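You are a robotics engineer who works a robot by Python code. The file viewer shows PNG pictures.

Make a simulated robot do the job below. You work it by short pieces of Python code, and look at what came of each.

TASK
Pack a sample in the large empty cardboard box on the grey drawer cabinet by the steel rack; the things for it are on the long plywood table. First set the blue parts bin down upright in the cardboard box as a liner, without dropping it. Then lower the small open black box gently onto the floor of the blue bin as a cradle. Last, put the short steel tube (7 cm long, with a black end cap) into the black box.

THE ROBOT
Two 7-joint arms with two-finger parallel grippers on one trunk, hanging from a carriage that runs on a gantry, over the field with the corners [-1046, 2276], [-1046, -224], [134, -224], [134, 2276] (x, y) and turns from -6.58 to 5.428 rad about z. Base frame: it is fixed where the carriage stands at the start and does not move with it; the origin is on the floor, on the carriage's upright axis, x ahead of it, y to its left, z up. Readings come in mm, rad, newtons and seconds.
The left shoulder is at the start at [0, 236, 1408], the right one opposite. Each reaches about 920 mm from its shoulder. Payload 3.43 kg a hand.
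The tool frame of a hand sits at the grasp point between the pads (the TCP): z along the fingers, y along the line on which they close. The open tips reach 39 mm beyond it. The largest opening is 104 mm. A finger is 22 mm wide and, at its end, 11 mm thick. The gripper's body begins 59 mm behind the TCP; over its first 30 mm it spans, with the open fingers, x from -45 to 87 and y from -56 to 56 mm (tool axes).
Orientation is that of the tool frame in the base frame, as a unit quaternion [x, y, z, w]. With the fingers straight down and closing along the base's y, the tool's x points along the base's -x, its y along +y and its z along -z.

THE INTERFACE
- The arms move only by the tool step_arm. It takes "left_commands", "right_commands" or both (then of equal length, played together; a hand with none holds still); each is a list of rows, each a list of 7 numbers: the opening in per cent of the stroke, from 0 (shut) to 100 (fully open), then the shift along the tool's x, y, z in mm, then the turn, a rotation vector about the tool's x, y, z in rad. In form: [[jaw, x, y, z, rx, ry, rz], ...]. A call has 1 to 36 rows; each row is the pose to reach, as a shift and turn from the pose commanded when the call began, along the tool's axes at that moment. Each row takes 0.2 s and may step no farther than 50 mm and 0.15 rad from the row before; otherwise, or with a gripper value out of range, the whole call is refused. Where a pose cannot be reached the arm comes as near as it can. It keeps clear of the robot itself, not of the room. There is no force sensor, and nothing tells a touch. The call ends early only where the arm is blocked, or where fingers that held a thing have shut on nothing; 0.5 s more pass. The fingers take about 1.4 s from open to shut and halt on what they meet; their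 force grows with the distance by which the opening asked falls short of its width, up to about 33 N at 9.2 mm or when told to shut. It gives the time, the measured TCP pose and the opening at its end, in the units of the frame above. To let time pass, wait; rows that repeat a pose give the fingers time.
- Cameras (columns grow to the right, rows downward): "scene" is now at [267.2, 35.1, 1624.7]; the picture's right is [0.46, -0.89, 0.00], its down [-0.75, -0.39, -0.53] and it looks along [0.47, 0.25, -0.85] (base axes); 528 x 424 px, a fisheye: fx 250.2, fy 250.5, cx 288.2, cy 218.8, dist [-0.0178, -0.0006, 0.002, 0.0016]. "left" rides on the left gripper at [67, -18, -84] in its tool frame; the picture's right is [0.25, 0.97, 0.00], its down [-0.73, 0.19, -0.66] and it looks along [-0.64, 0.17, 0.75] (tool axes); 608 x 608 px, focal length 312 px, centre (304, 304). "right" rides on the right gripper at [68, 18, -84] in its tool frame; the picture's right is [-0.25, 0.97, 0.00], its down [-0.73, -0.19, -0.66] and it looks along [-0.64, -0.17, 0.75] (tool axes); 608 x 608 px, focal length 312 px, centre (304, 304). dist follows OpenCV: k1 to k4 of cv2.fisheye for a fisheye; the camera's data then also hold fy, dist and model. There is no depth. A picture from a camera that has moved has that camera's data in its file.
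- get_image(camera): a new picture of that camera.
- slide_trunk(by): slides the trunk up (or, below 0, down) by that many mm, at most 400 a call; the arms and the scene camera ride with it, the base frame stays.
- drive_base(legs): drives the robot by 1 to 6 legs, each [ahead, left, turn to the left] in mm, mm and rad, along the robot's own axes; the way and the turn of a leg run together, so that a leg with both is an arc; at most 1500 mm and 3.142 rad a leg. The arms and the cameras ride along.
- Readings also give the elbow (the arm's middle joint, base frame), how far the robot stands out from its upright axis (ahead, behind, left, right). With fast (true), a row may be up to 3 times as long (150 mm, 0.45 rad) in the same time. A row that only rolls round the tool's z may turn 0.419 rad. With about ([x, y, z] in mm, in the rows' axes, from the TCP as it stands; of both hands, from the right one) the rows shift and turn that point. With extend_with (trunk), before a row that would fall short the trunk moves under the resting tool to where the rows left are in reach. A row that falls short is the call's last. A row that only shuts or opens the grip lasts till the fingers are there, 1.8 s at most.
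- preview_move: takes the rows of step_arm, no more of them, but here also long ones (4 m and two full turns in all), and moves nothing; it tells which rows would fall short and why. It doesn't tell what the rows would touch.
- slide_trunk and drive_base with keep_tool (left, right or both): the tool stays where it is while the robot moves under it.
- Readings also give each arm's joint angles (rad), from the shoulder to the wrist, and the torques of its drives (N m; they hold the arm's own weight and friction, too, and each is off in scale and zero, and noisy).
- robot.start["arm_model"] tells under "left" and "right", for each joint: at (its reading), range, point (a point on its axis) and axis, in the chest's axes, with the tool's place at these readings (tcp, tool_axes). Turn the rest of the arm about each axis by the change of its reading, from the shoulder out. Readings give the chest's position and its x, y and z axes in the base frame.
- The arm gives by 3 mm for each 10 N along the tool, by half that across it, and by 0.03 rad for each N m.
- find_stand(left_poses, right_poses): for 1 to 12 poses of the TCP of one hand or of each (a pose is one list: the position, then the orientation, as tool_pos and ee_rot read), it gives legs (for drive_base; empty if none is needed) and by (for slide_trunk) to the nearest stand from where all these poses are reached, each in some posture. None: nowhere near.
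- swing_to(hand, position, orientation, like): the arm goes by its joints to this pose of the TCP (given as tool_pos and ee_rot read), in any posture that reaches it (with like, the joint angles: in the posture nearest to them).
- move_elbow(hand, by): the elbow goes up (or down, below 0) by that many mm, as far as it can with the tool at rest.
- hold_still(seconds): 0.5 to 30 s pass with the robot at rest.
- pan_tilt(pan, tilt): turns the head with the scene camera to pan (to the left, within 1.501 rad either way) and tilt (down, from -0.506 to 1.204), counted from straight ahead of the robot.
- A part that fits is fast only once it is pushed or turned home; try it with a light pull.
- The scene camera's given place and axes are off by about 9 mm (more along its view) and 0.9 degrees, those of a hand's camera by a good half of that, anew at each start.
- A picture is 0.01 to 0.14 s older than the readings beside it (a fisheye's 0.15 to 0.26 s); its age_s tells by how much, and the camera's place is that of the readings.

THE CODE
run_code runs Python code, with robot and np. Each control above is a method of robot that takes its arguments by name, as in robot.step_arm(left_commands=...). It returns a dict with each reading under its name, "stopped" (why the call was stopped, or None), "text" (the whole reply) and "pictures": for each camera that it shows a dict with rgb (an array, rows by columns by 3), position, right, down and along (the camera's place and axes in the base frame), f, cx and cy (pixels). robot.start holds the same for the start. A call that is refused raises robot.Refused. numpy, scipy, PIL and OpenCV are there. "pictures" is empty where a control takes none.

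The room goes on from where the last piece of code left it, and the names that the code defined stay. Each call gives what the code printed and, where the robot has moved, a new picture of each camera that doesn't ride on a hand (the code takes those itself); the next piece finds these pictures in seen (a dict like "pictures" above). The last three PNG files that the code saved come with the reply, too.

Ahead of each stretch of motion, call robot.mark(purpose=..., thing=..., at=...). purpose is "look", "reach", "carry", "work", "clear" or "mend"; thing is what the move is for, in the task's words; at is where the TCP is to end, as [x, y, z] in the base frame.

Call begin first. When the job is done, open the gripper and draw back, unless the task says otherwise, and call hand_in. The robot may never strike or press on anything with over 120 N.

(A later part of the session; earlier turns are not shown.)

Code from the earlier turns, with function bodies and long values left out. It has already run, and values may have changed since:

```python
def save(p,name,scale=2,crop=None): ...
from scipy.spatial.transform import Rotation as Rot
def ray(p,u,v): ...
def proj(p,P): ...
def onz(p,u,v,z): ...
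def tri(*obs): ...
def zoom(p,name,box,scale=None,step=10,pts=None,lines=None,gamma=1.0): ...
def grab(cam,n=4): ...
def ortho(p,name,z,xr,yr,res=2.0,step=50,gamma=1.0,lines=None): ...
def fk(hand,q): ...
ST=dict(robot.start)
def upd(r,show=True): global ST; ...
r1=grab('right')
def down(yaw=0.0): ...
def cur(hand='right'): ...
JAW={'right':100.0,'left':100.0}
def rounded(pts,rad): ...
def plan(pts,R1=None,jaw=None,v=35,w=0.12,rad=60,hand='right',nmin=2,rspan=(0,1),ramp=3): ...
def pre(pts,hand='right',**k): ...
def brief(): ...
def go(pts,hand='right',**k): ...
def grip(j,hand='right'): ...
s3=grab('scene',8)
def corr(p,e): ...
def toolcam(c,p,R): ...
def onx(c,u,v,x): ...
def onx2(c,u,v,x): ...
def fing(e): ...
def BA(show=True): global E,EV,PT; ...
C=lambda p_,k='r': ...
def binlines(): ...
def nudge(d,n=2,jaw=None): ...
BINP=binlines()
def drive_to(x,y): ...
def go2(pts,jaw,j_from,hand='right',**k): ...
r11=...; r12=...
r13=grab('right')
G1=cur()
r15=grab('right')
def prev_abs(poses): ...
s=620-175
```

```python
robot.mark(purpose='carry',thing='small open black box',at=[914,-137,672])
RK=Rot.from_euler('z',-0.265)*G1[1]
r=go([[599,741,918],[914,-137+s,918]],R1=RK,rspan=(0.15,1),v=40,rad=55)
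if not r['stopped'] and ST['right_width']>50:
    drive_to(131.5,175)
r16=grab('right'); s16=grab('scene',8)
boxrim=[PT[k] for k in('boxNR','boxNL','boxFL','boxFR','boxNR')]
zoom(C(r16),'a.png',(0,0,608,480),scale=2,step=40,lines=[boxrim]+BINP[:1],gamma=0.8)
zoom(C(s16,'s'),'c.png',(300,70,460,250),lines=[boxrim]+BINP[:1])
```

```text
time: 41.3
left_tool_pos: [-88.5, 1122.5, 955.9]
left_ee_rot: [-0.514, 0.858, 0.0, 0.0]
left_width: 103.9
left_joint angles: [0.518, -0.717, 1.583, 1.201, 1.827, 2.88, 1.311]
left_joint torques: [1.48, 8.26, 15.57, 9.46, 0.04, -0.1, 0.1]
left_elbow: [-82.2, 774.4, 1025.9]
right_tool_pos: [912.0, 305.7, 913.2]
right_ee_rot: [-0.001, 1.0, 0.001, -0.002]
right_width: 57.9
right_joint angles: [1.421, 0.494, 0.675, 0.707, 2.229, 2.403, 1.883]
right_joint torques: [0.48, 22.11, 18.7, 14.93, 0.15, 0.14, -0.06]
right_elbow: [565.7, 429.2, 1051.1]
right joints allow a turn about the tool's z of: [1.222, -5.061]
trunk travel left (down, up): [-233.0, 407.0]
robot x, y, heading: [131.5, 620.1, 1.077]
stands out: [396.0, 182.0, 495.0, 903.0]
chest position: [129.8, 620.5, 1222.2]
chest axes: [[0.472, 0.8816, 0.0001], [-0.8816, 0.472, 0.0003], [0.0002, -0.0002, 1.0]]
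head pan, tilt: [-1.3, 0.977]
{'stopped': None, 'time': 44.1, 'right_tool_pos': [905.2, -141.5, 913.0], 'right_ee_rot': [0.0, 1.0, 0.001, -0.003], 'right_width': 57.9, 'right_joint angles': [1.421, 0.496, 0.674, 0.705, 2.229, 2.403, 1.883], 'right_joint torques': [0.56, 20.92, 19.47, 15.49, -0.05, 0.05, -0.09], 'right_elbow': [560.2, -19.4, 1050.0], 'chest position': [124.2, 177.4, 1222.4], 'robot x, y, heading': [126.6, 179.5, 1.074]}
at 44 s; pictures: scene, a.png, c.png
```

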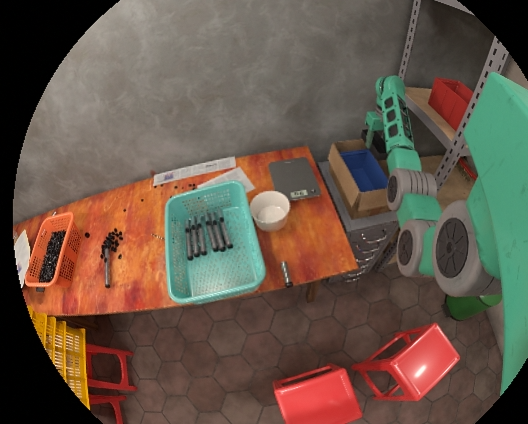

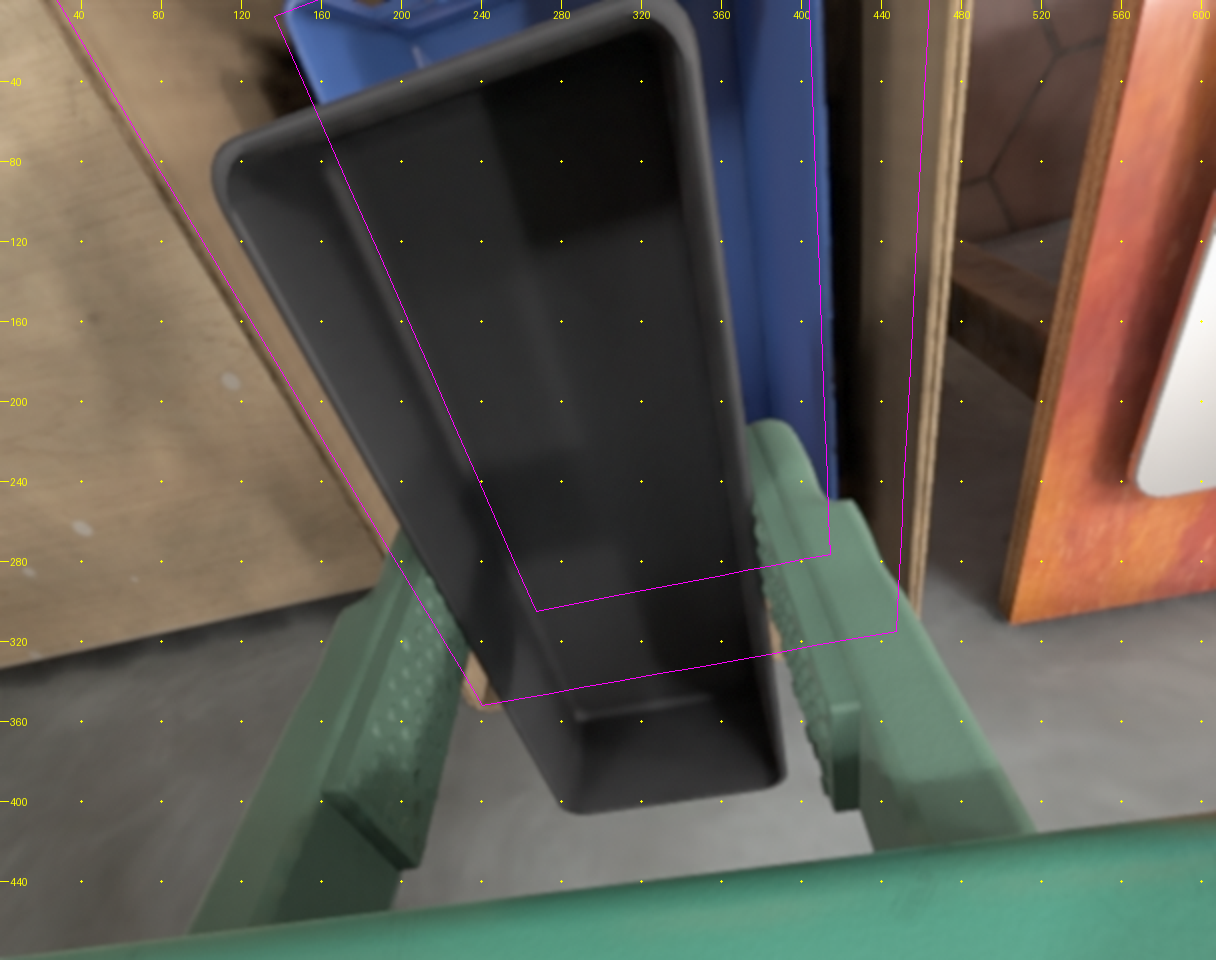

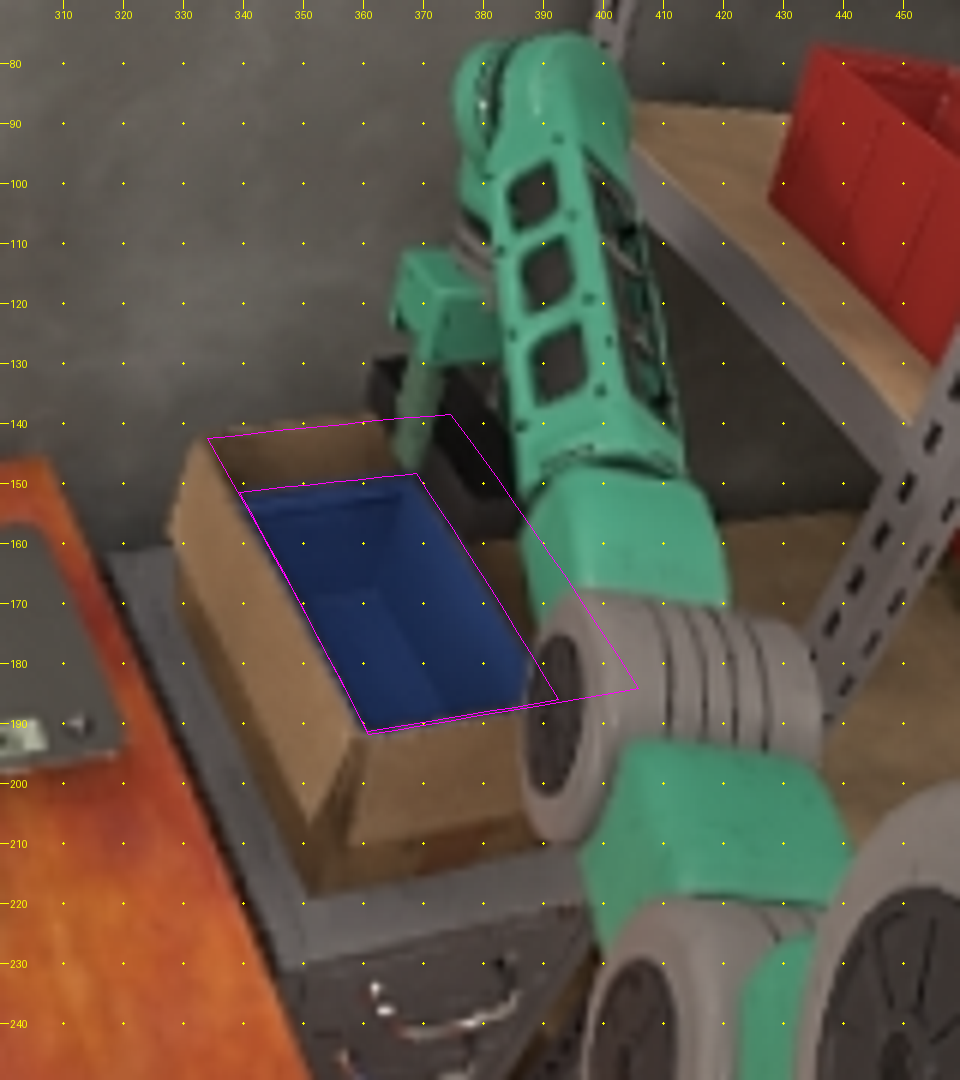

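```python
print([onz(C(r16),*uv,749).round(1) for uv in [(141,10),(158,50),(410,10),(413.5,100),(417,230)]])
upd(robot.slide_trunk(by=-55),False); brief()
r17=grab('right')
ortho(C(r17),'a.png',749,(760,1080),(-270,-20),res=3.5,step=20,gamma=0.7,lines=BINP[:1])
pre([[913,-134,800],[913,-134,660]],R1=RK)
```

```text
[array([ 802.4, -209.5,  749. ]), array([ 820.8, -209.8,  749. ]), array([841.6, -59.8, 749. ]), array([887. , -59.3, 749. ]), array([985. , -59.5, 749. ])]
{'stopped': None, 'time': 45.4, 'right_tool_pos': [905.2, -143.1, 858.0], 'right_ee_rot': [0.0, 1.0, 0.001, -0.003], 'right_width': 57.9, 'right_joint angles': [1.421, 0.497, 0.661, 0.717, 2.225, 2.407, 1.88], 'right_joint torques': [0.39, 20.7, 18.92, 14.43, 0.09, 0.03, -0.05], 'right_elbow': [554.7, -16.4, 996.4], 'chest position': [124.1, 176.2, 1167.4], 'robot x, y, heading': [126.6, 179.0, 1.074]}
9 rows: every row is in reach
at 45 s; pictures: scene, a.png
```

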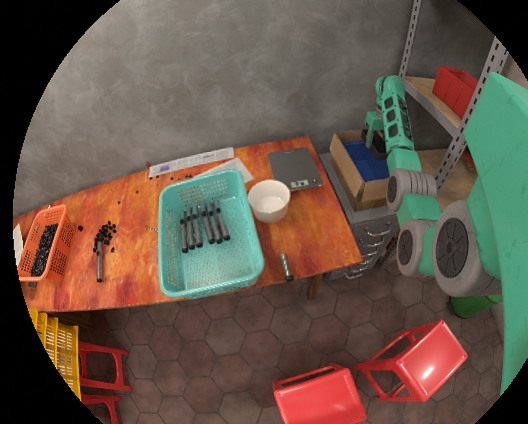

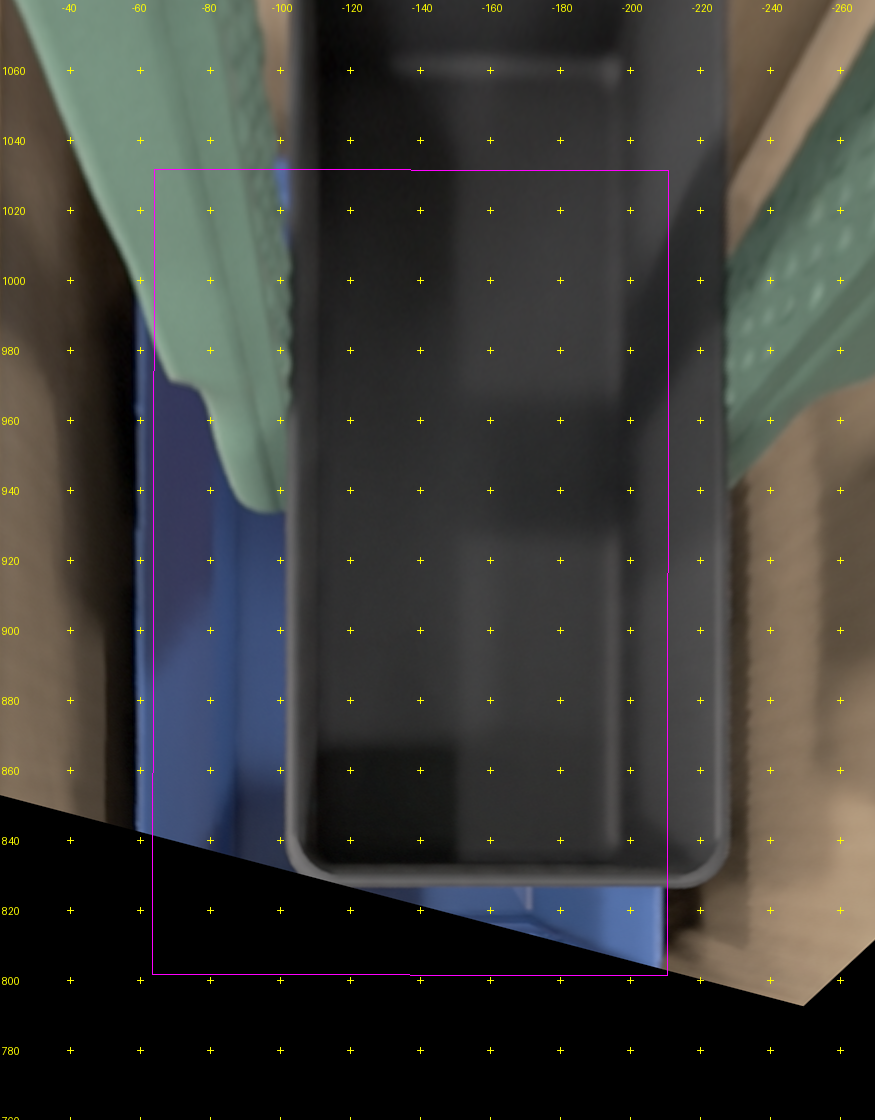

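```python
go([[913,-134,805],[913,-134,683]],R1=RK,v=25,rad=25)
r18=grab('right'); s18=grab('scene',8)
zoom(C(r18),'a.png',(0,0,608,480),scale=2,step=40,gamma=0.7)
zoom(C(s18,'s'),'c.png',(310,90,440,230),gamma=0.8)
```

```text
{'stopped': None, 'time': 48.0, 'right_tool_pos': [915.2, -133.1, 682.1], 'right_ee_rot': [0.0, 1.0, -0.003, -0.001], 'right_width': 57.9, 'right_joint angles': [1.398, 0.635, 0.23, 0.632, 2.569, 1.808, 2.253], 'right_joint torques': [-0.38, 21.11, 18.31, 14.61, -0.05, 0.2, -0.02], 'right_elbow': [562.5, -14.8, 961.0], 'chest position': [123.9, 176.2, 1167.4], 'robot x, y, heading': [126.6, 179.0, 1.074]}
at 48 s; pictures: scene, a.png, c.png
```

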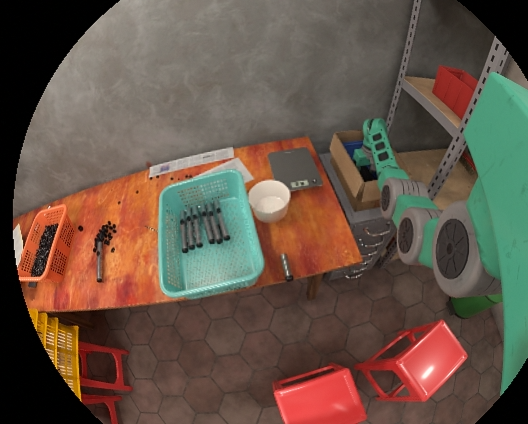

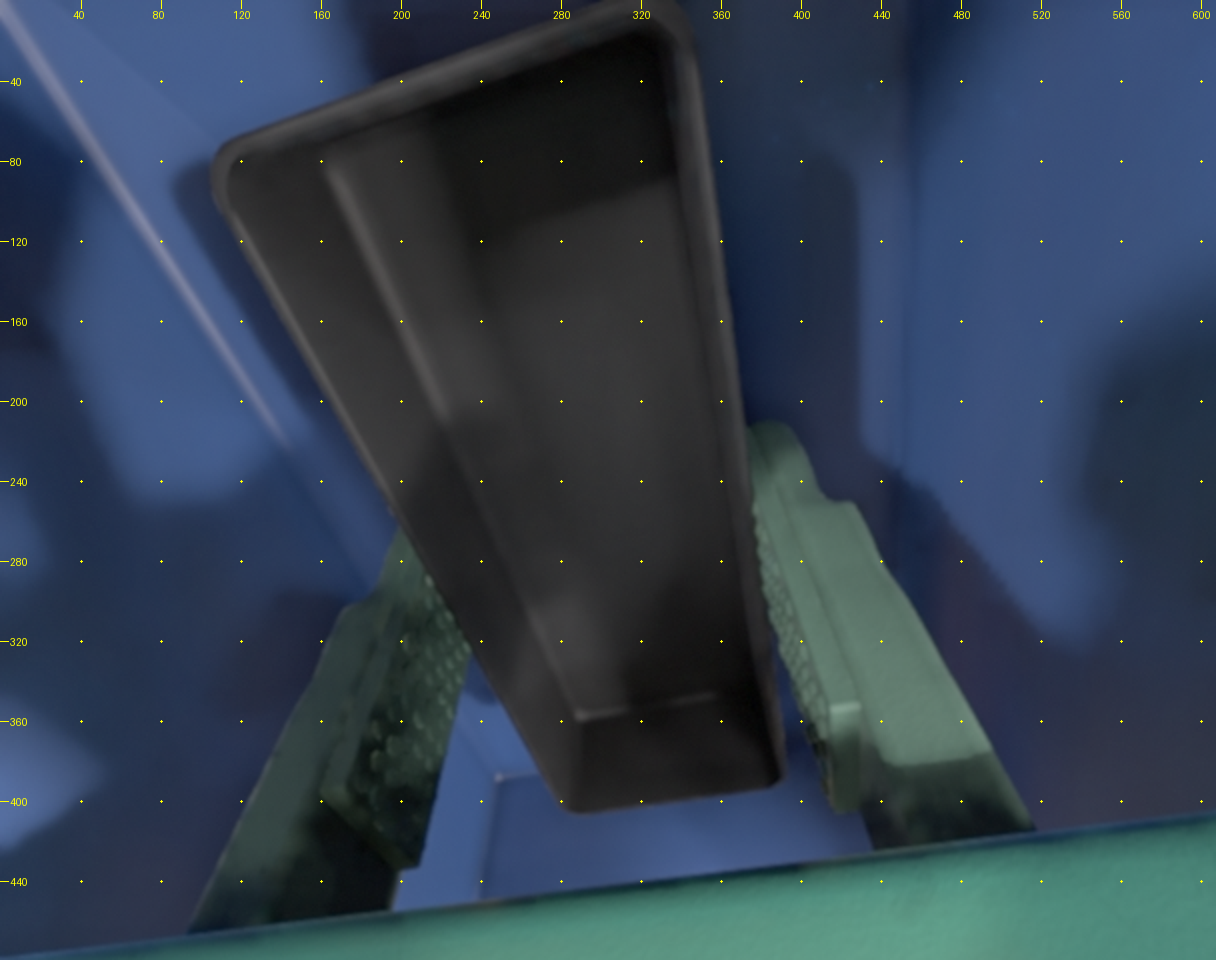

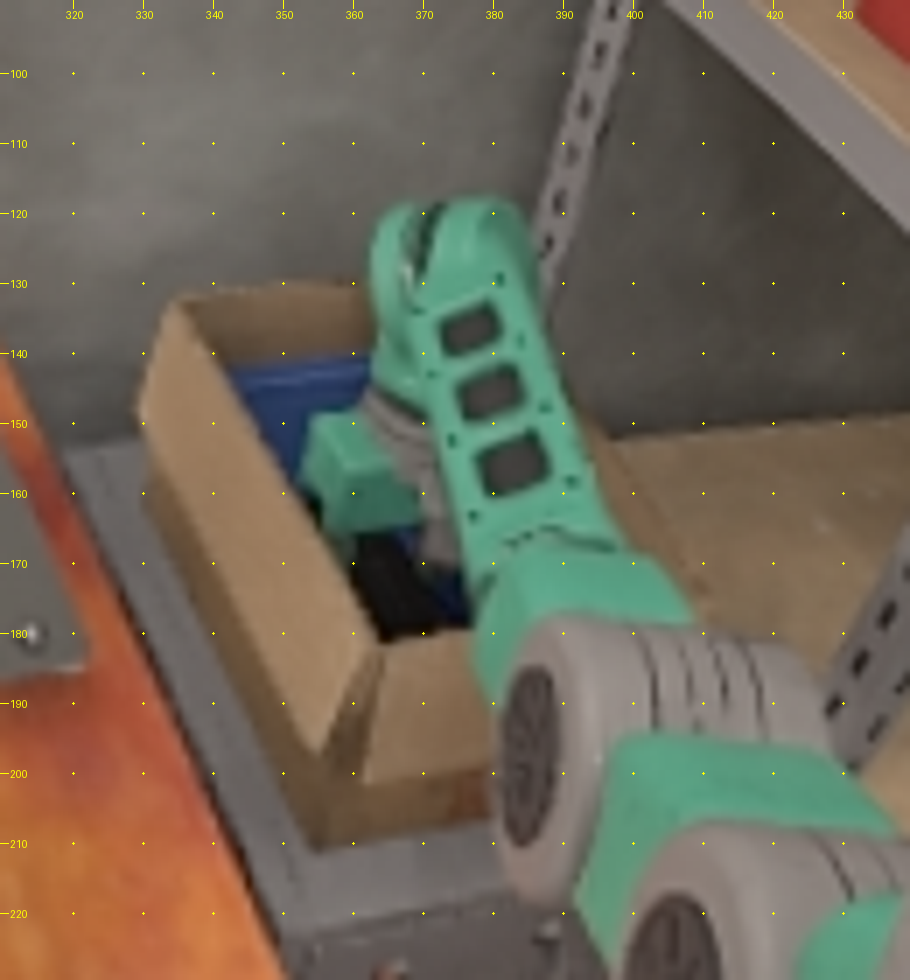

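```python
for z in (622,628,634): print(z,[onz(C(r18),*uv,z).round(1) for uv in [(78,120),(143,222),(456,100),(450,260),(249,388)]])
nudge([0,-0.5,-12],5)
r19=grab('right')
zoom(C(r19),'a.png',(0,0,608,480),scale=2,step=40,gamma=0.7)
```

```text
622 [array([ 850.5, -207. ,  622. ]), array([ 895.7, -207.3,  622. ]), array([881.5, -61.7, 622. ]), array([956.2, -60.9, 622. ]), array([1040.6, -208.2,  622. ])]
628 [array([ 850.4, -203. ,  628. ]), array([ 893.7, -203.3,  628. ]), array([880.1, -63.9, 628. ]), array([951.6, -63.1, 628. ]), array([1032.5, -204.2,  628. ])]
634 [array([ 850.3, -199. ,  634. ]), array([ 891.7, -199.3,  634. ]), array([878.7, -66. , 634. ]), array([947. , -65.3, 634. ]), array([1024.3, -200.1,  634. ])]
{'stopped': None, 'time': 49.3, 'right_tool_pos': [912.1, -135.5, 670.7], 'right_ee_rot': [0.001, 1.0, -0.003, -0.001], 'right_width': 57.9, 'right_joint angles': [1.401, 0.644, 0.209, 0.62, 2.583, 1.775, 2.265], 'right_joint torques': [0.65, 22.15, 18.08, 14.78, 0.08, 0.1, -0.07], 'right_elbow': [559.6, -12.5, 961.6], 'chest position': [123.8, 176.3, 1167.4], 'robot x, y, heading': [126.6, 179.0, 1.074]}
at 49 s; pictures: scene, a.png
```

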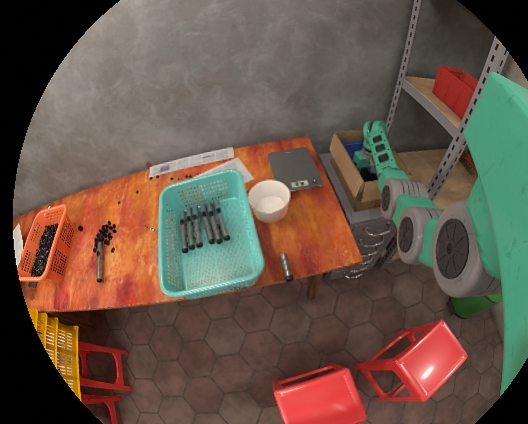

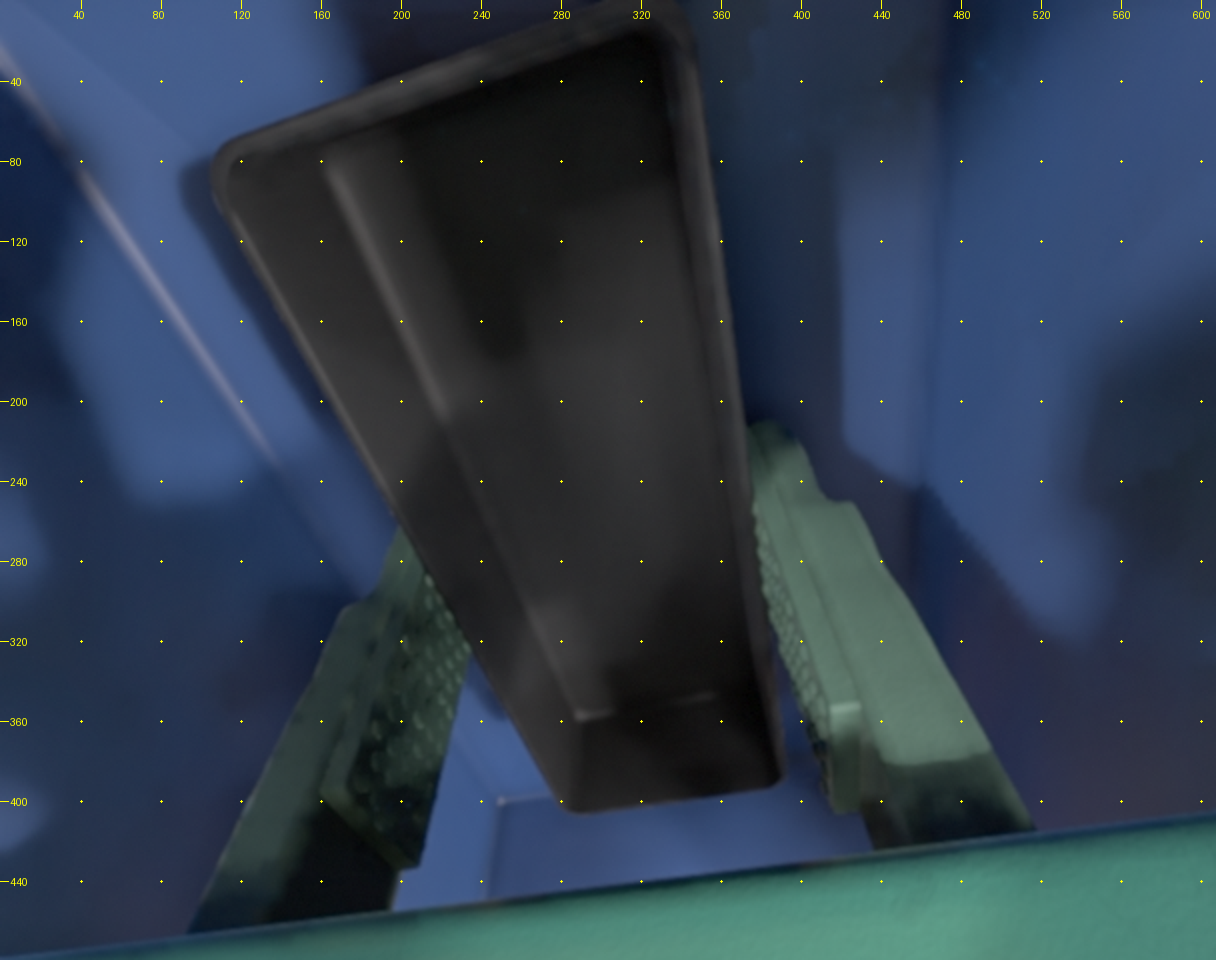

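```python
nudge([0,0.5,-4],2)
r20=grab('right')
zoom(C(r20),'a.png',(0,0,608,480),scale=2,step=40,gamma=0.7)
```

```text
{'stopped': None, 'time': 50.1, 'right_tool_pos': [915.4, -134.1, 668.9], 'right_ee_rot': [0.0, 1.0, -0.002, -0.002], 'right_width': 57.9, 'right_joint angles': [1.401, 0.661, 0.194, 0.604, 2.594, 1.759, 2.272], 'right_joint torques': [1.04, 20.18, 16.64, 13.52, -0.05, -0.07, -0.09], 'right_elbow': [563.6, -17.6, 961.0], 'chest position': [124.3, 176.1, 1167.5], 'robot x, y, heading': [126.6, 179.0, 1.074]}
at 50 s; pictures: scene, a.png
```

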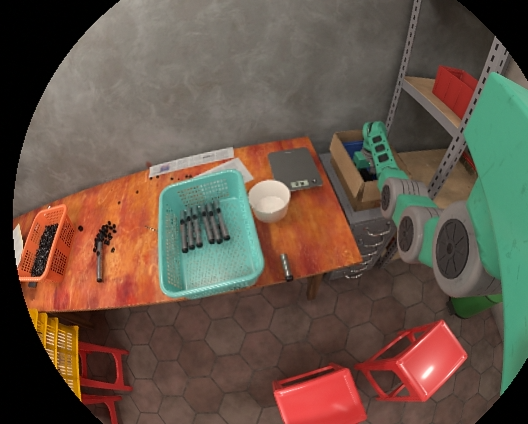

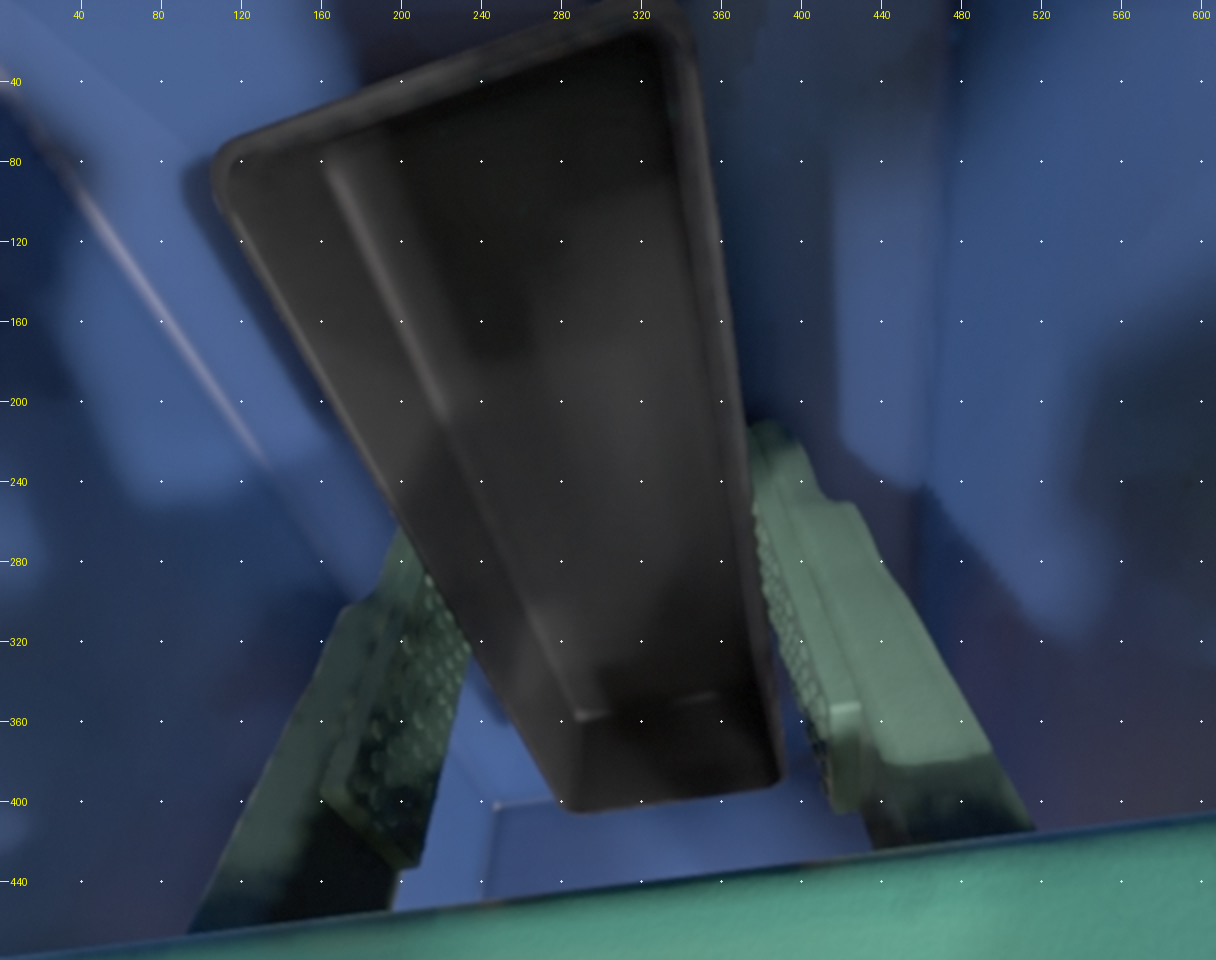

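```python
robot.mark(purpose='clear',thing='small open black box',at=[914,-134,850])
K0=cur()
grip(68)
r21=grab('right')
zoom(C(r21),'a.png',(0,0,608,480),scale=2,step=40,gamma=0.7)
ortho(C(r1),'b.png',838,(480,760),(240,440),res=4,step=20)
ortho(C(r11),'c.png',728,(500,640),(220,340),res=7,step=10)
print([onz(C(s16,'s'),*uv,838).round(0) for uv in [(263,265),(253,220)]], onz(C(r11),*(545,350),838).round(0),onz(C(r11),*(600,280),838).round(0))
```

```text
{'stopped': None, 'time': 50.9, 'right_tool_pos': [914.4, -134.8, 667.3], 'right_ee_rot': [0.0, 1.0, -0.002, -0.002], 'right_width': 70.9, 'right_joint angles': [1.401, 0.661, 0.192, 0.604, 2.595, 1.756, 2.274], 'right_joint torques': [0.35, 21.24, 17.9, 14.83, 0.01, 0.11, -0.12], 'right_elbow': [563.1, -14.0, 959.6], 'chest position': [124.1, 176.2, 1167.4], 'robot x, y, heading': [126.6, 179.0, 1.074]}
[array([560., 342., 838.]), array([709., 346., 838.])] [707. 315. 838.] [633. 315. 838.]
at 51 s; pictures: scene, a.png, b.png, c.png
```

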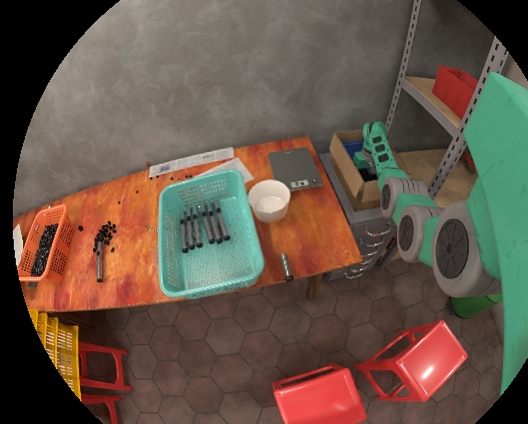

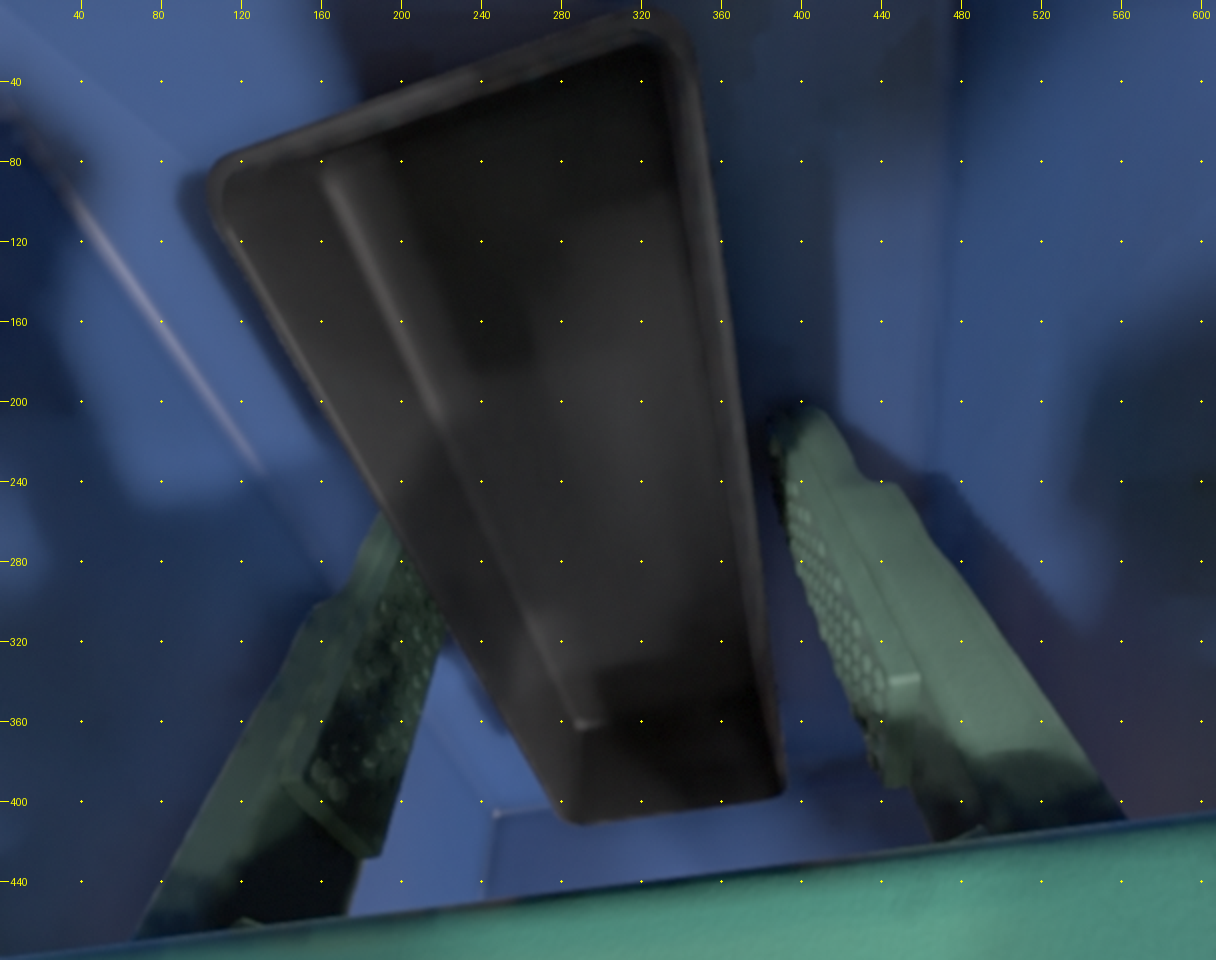

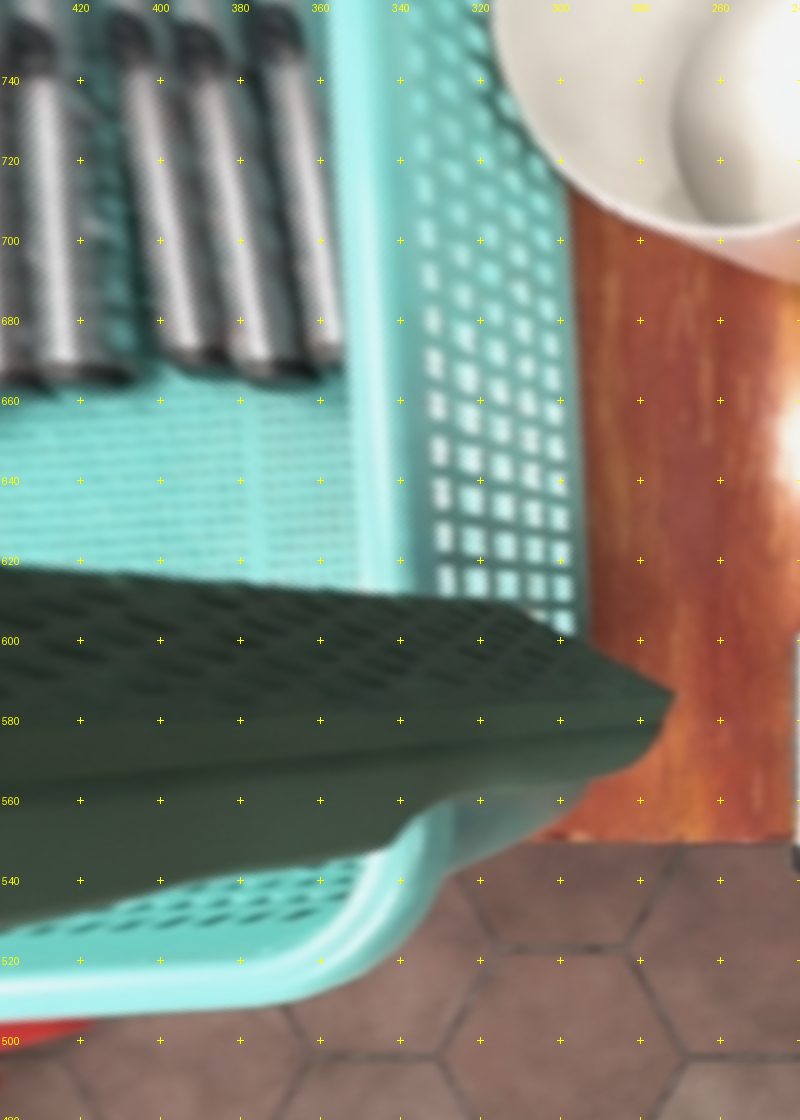

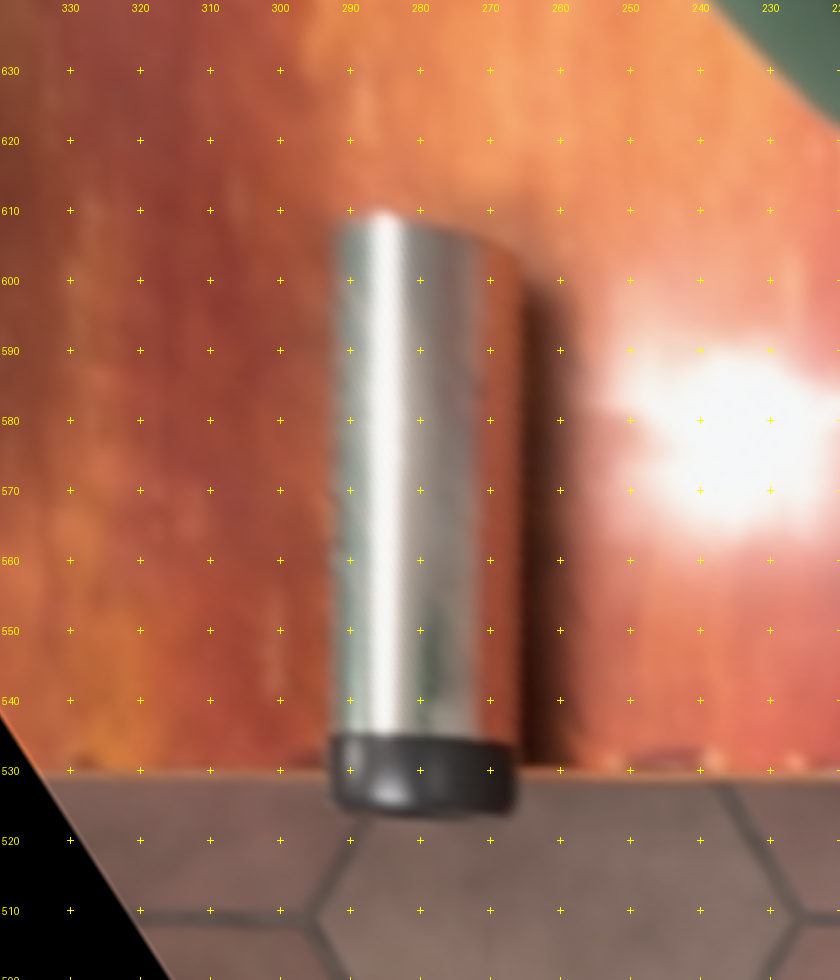

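```python
cs=C(s3,'s'); print('body',onz(cs,274.5,216.5,971)-[681.5,60,912],onz(cs,270.5,192.5,1012)-[681.5,60,912],onz(cs,274,206.5,1012)-[681.5,60,912])
def lean(a,yaw=0.0): return Rot.from_euler('x',a)*down(yaw)
print(lean(0.12).apply([0,0,1]))
pre([[914,-134.5,860],[760,40,860],[560,262,845]],R1=lean(0.12),rspan=(0.3,1),v=42,rad=50)
print(prev_abs([([914,-134.5,860],down()),([760,40,860],lean(0.05)),([560,262,845],lean(0.12)),([564,276,742],lean(0.12))]))
```

```text
body [-17.999  57.092  59.   ] [ 31.335  56.595 100.   ] [-15.841  55.926 100.   ]
[ 0.     0.12  -0.993]
20 rows: every row is in reach
every row is in reach
at 51 s; pictures: scene
```

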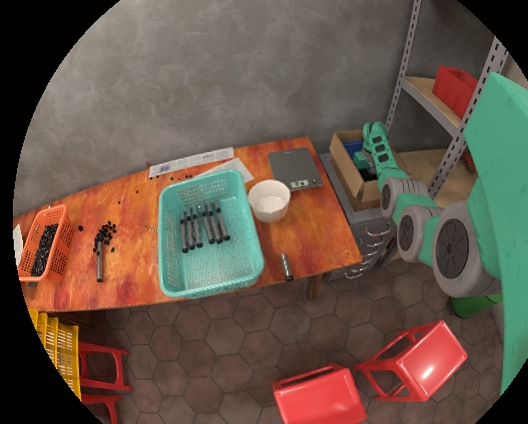

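```python
robot.mark(purpose='reach',thing='short steel tube',at=[564,275,749])
go2([[914,-134.5,860],[760,40,860],[562,262,835]],jaw=38,j_from=6,R1=lean(0.14),rspan=(0.3,1),v=42,rad=50)
r22=grab('right'); s22=grab('scene',8)
zoom(C(r22),'a.png',(0,0,608,480),scale=2,step=40)
ortho(C(r22),'b.png',838,(480,700),(240,400),res=4,step=20)
ortho(C(r22),'c.png',729,(500,640),(220,340),res=7,step=10)
```

```text
{'stopped': None, 'time': 55.5, 'right_tool_pos': [559.5, 262.2, 835.8], 'right_ee_rot': [-0.001, 0.998, 0.069, 0.001], 'right_width': 38.6, 'right_joint angles': [0.435, -0.625, 0.648, 2.119, 1.995, 2.834, 2.574], 'right_joint torques': [0.08, 5.76, 12.77, 13.02, 0.12, 0.27, -0.11], 'right_elbow': [288.7, 31.2, 877.0], 'chest position': [124.0, 176.2, 1167.4], 'robot x, y, heading': [126.6, 179.0, 1.074]}
at 56 s; pictures: scene, a.png, b.png, c.png
```

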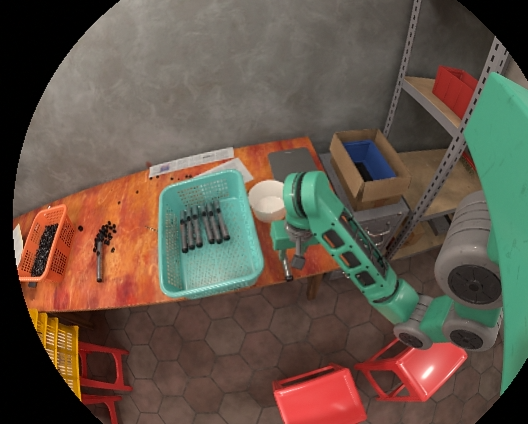

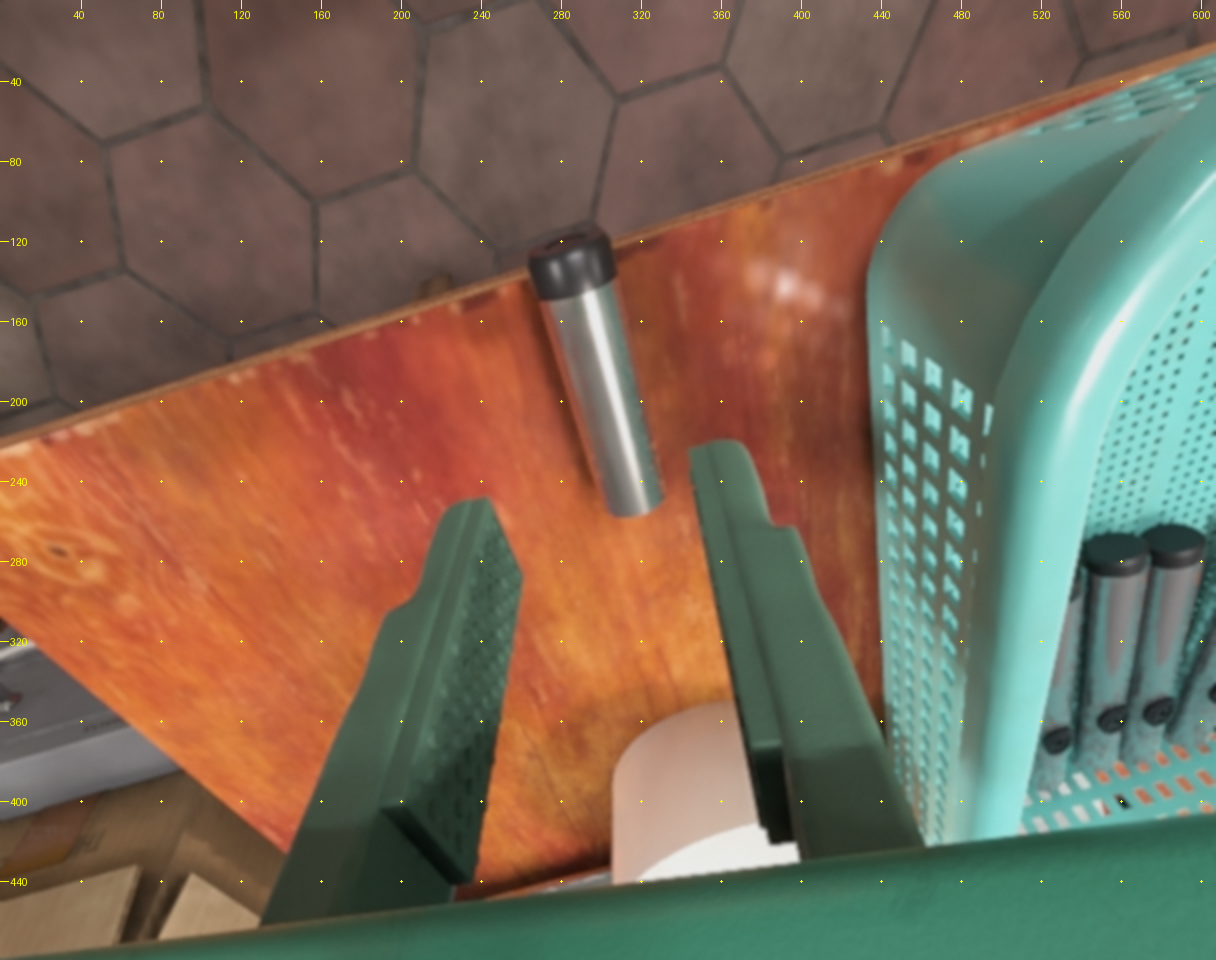

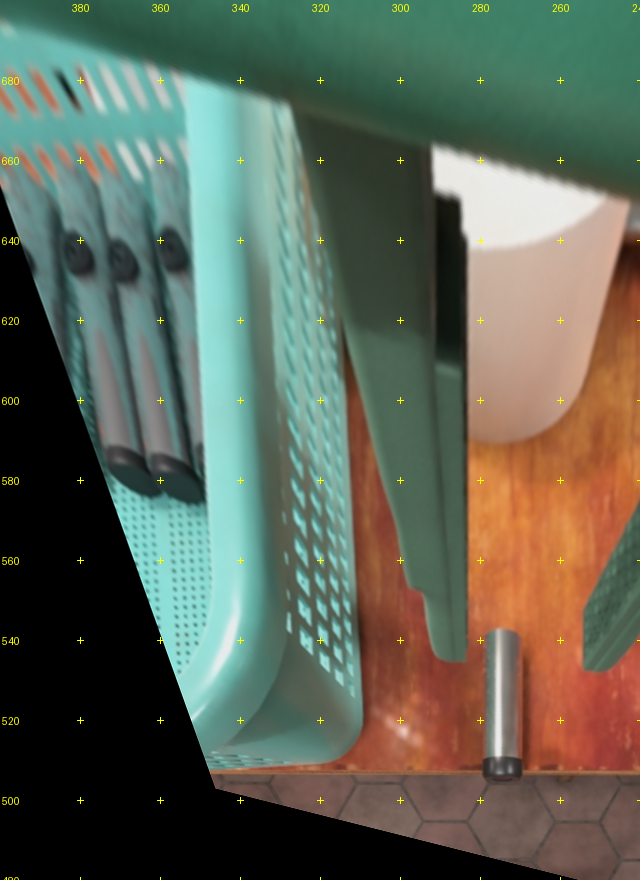

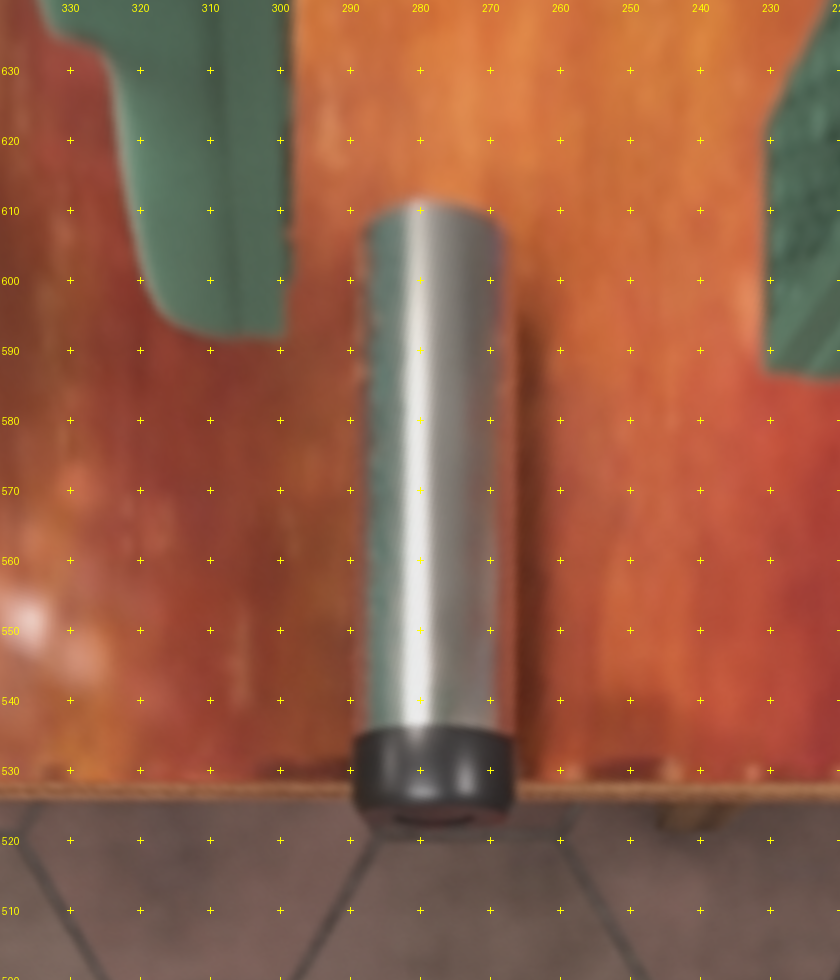

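```python
go([[565,275.5,750.5]],R1=lean(0.12),v=20,jaw=35)
r23=grab('right'); s23=grab('scene',8)
zoom(C(r23),'a.png',(0,0,608,480),scale=2,step=40)
zoom(s23,'b.png',(230,160,350,300))
ortho(C(r23),'c.png',729.7,(500,640),(220,340),res=7,step=10)
```

```text
{'stopped': None, 'time': 57.4, 'right_tool_pos': [564.1, 275.3, 750.6], 'right_ee_rot': [0.0, 0.998, 0.058, -0.002], 'right_width': 35.6, 'right_joint angles': [0.396, -0.45, 0.267, 2.138, 2.321, 2.409, 2.937], 'right_joint torques': [0.37, 6.15, 9.46, 10.47, 0.13, -0.17, -0.18], 'right_elbow': [282.3, 24.4, 856.5], 'chest position': [124.5, 174.8, 1168.4], 'robot x, y, heading': [126.6, 179.0, 1.074]}
at 57 s; pictures: scene, a.png, b.png, c.png
```

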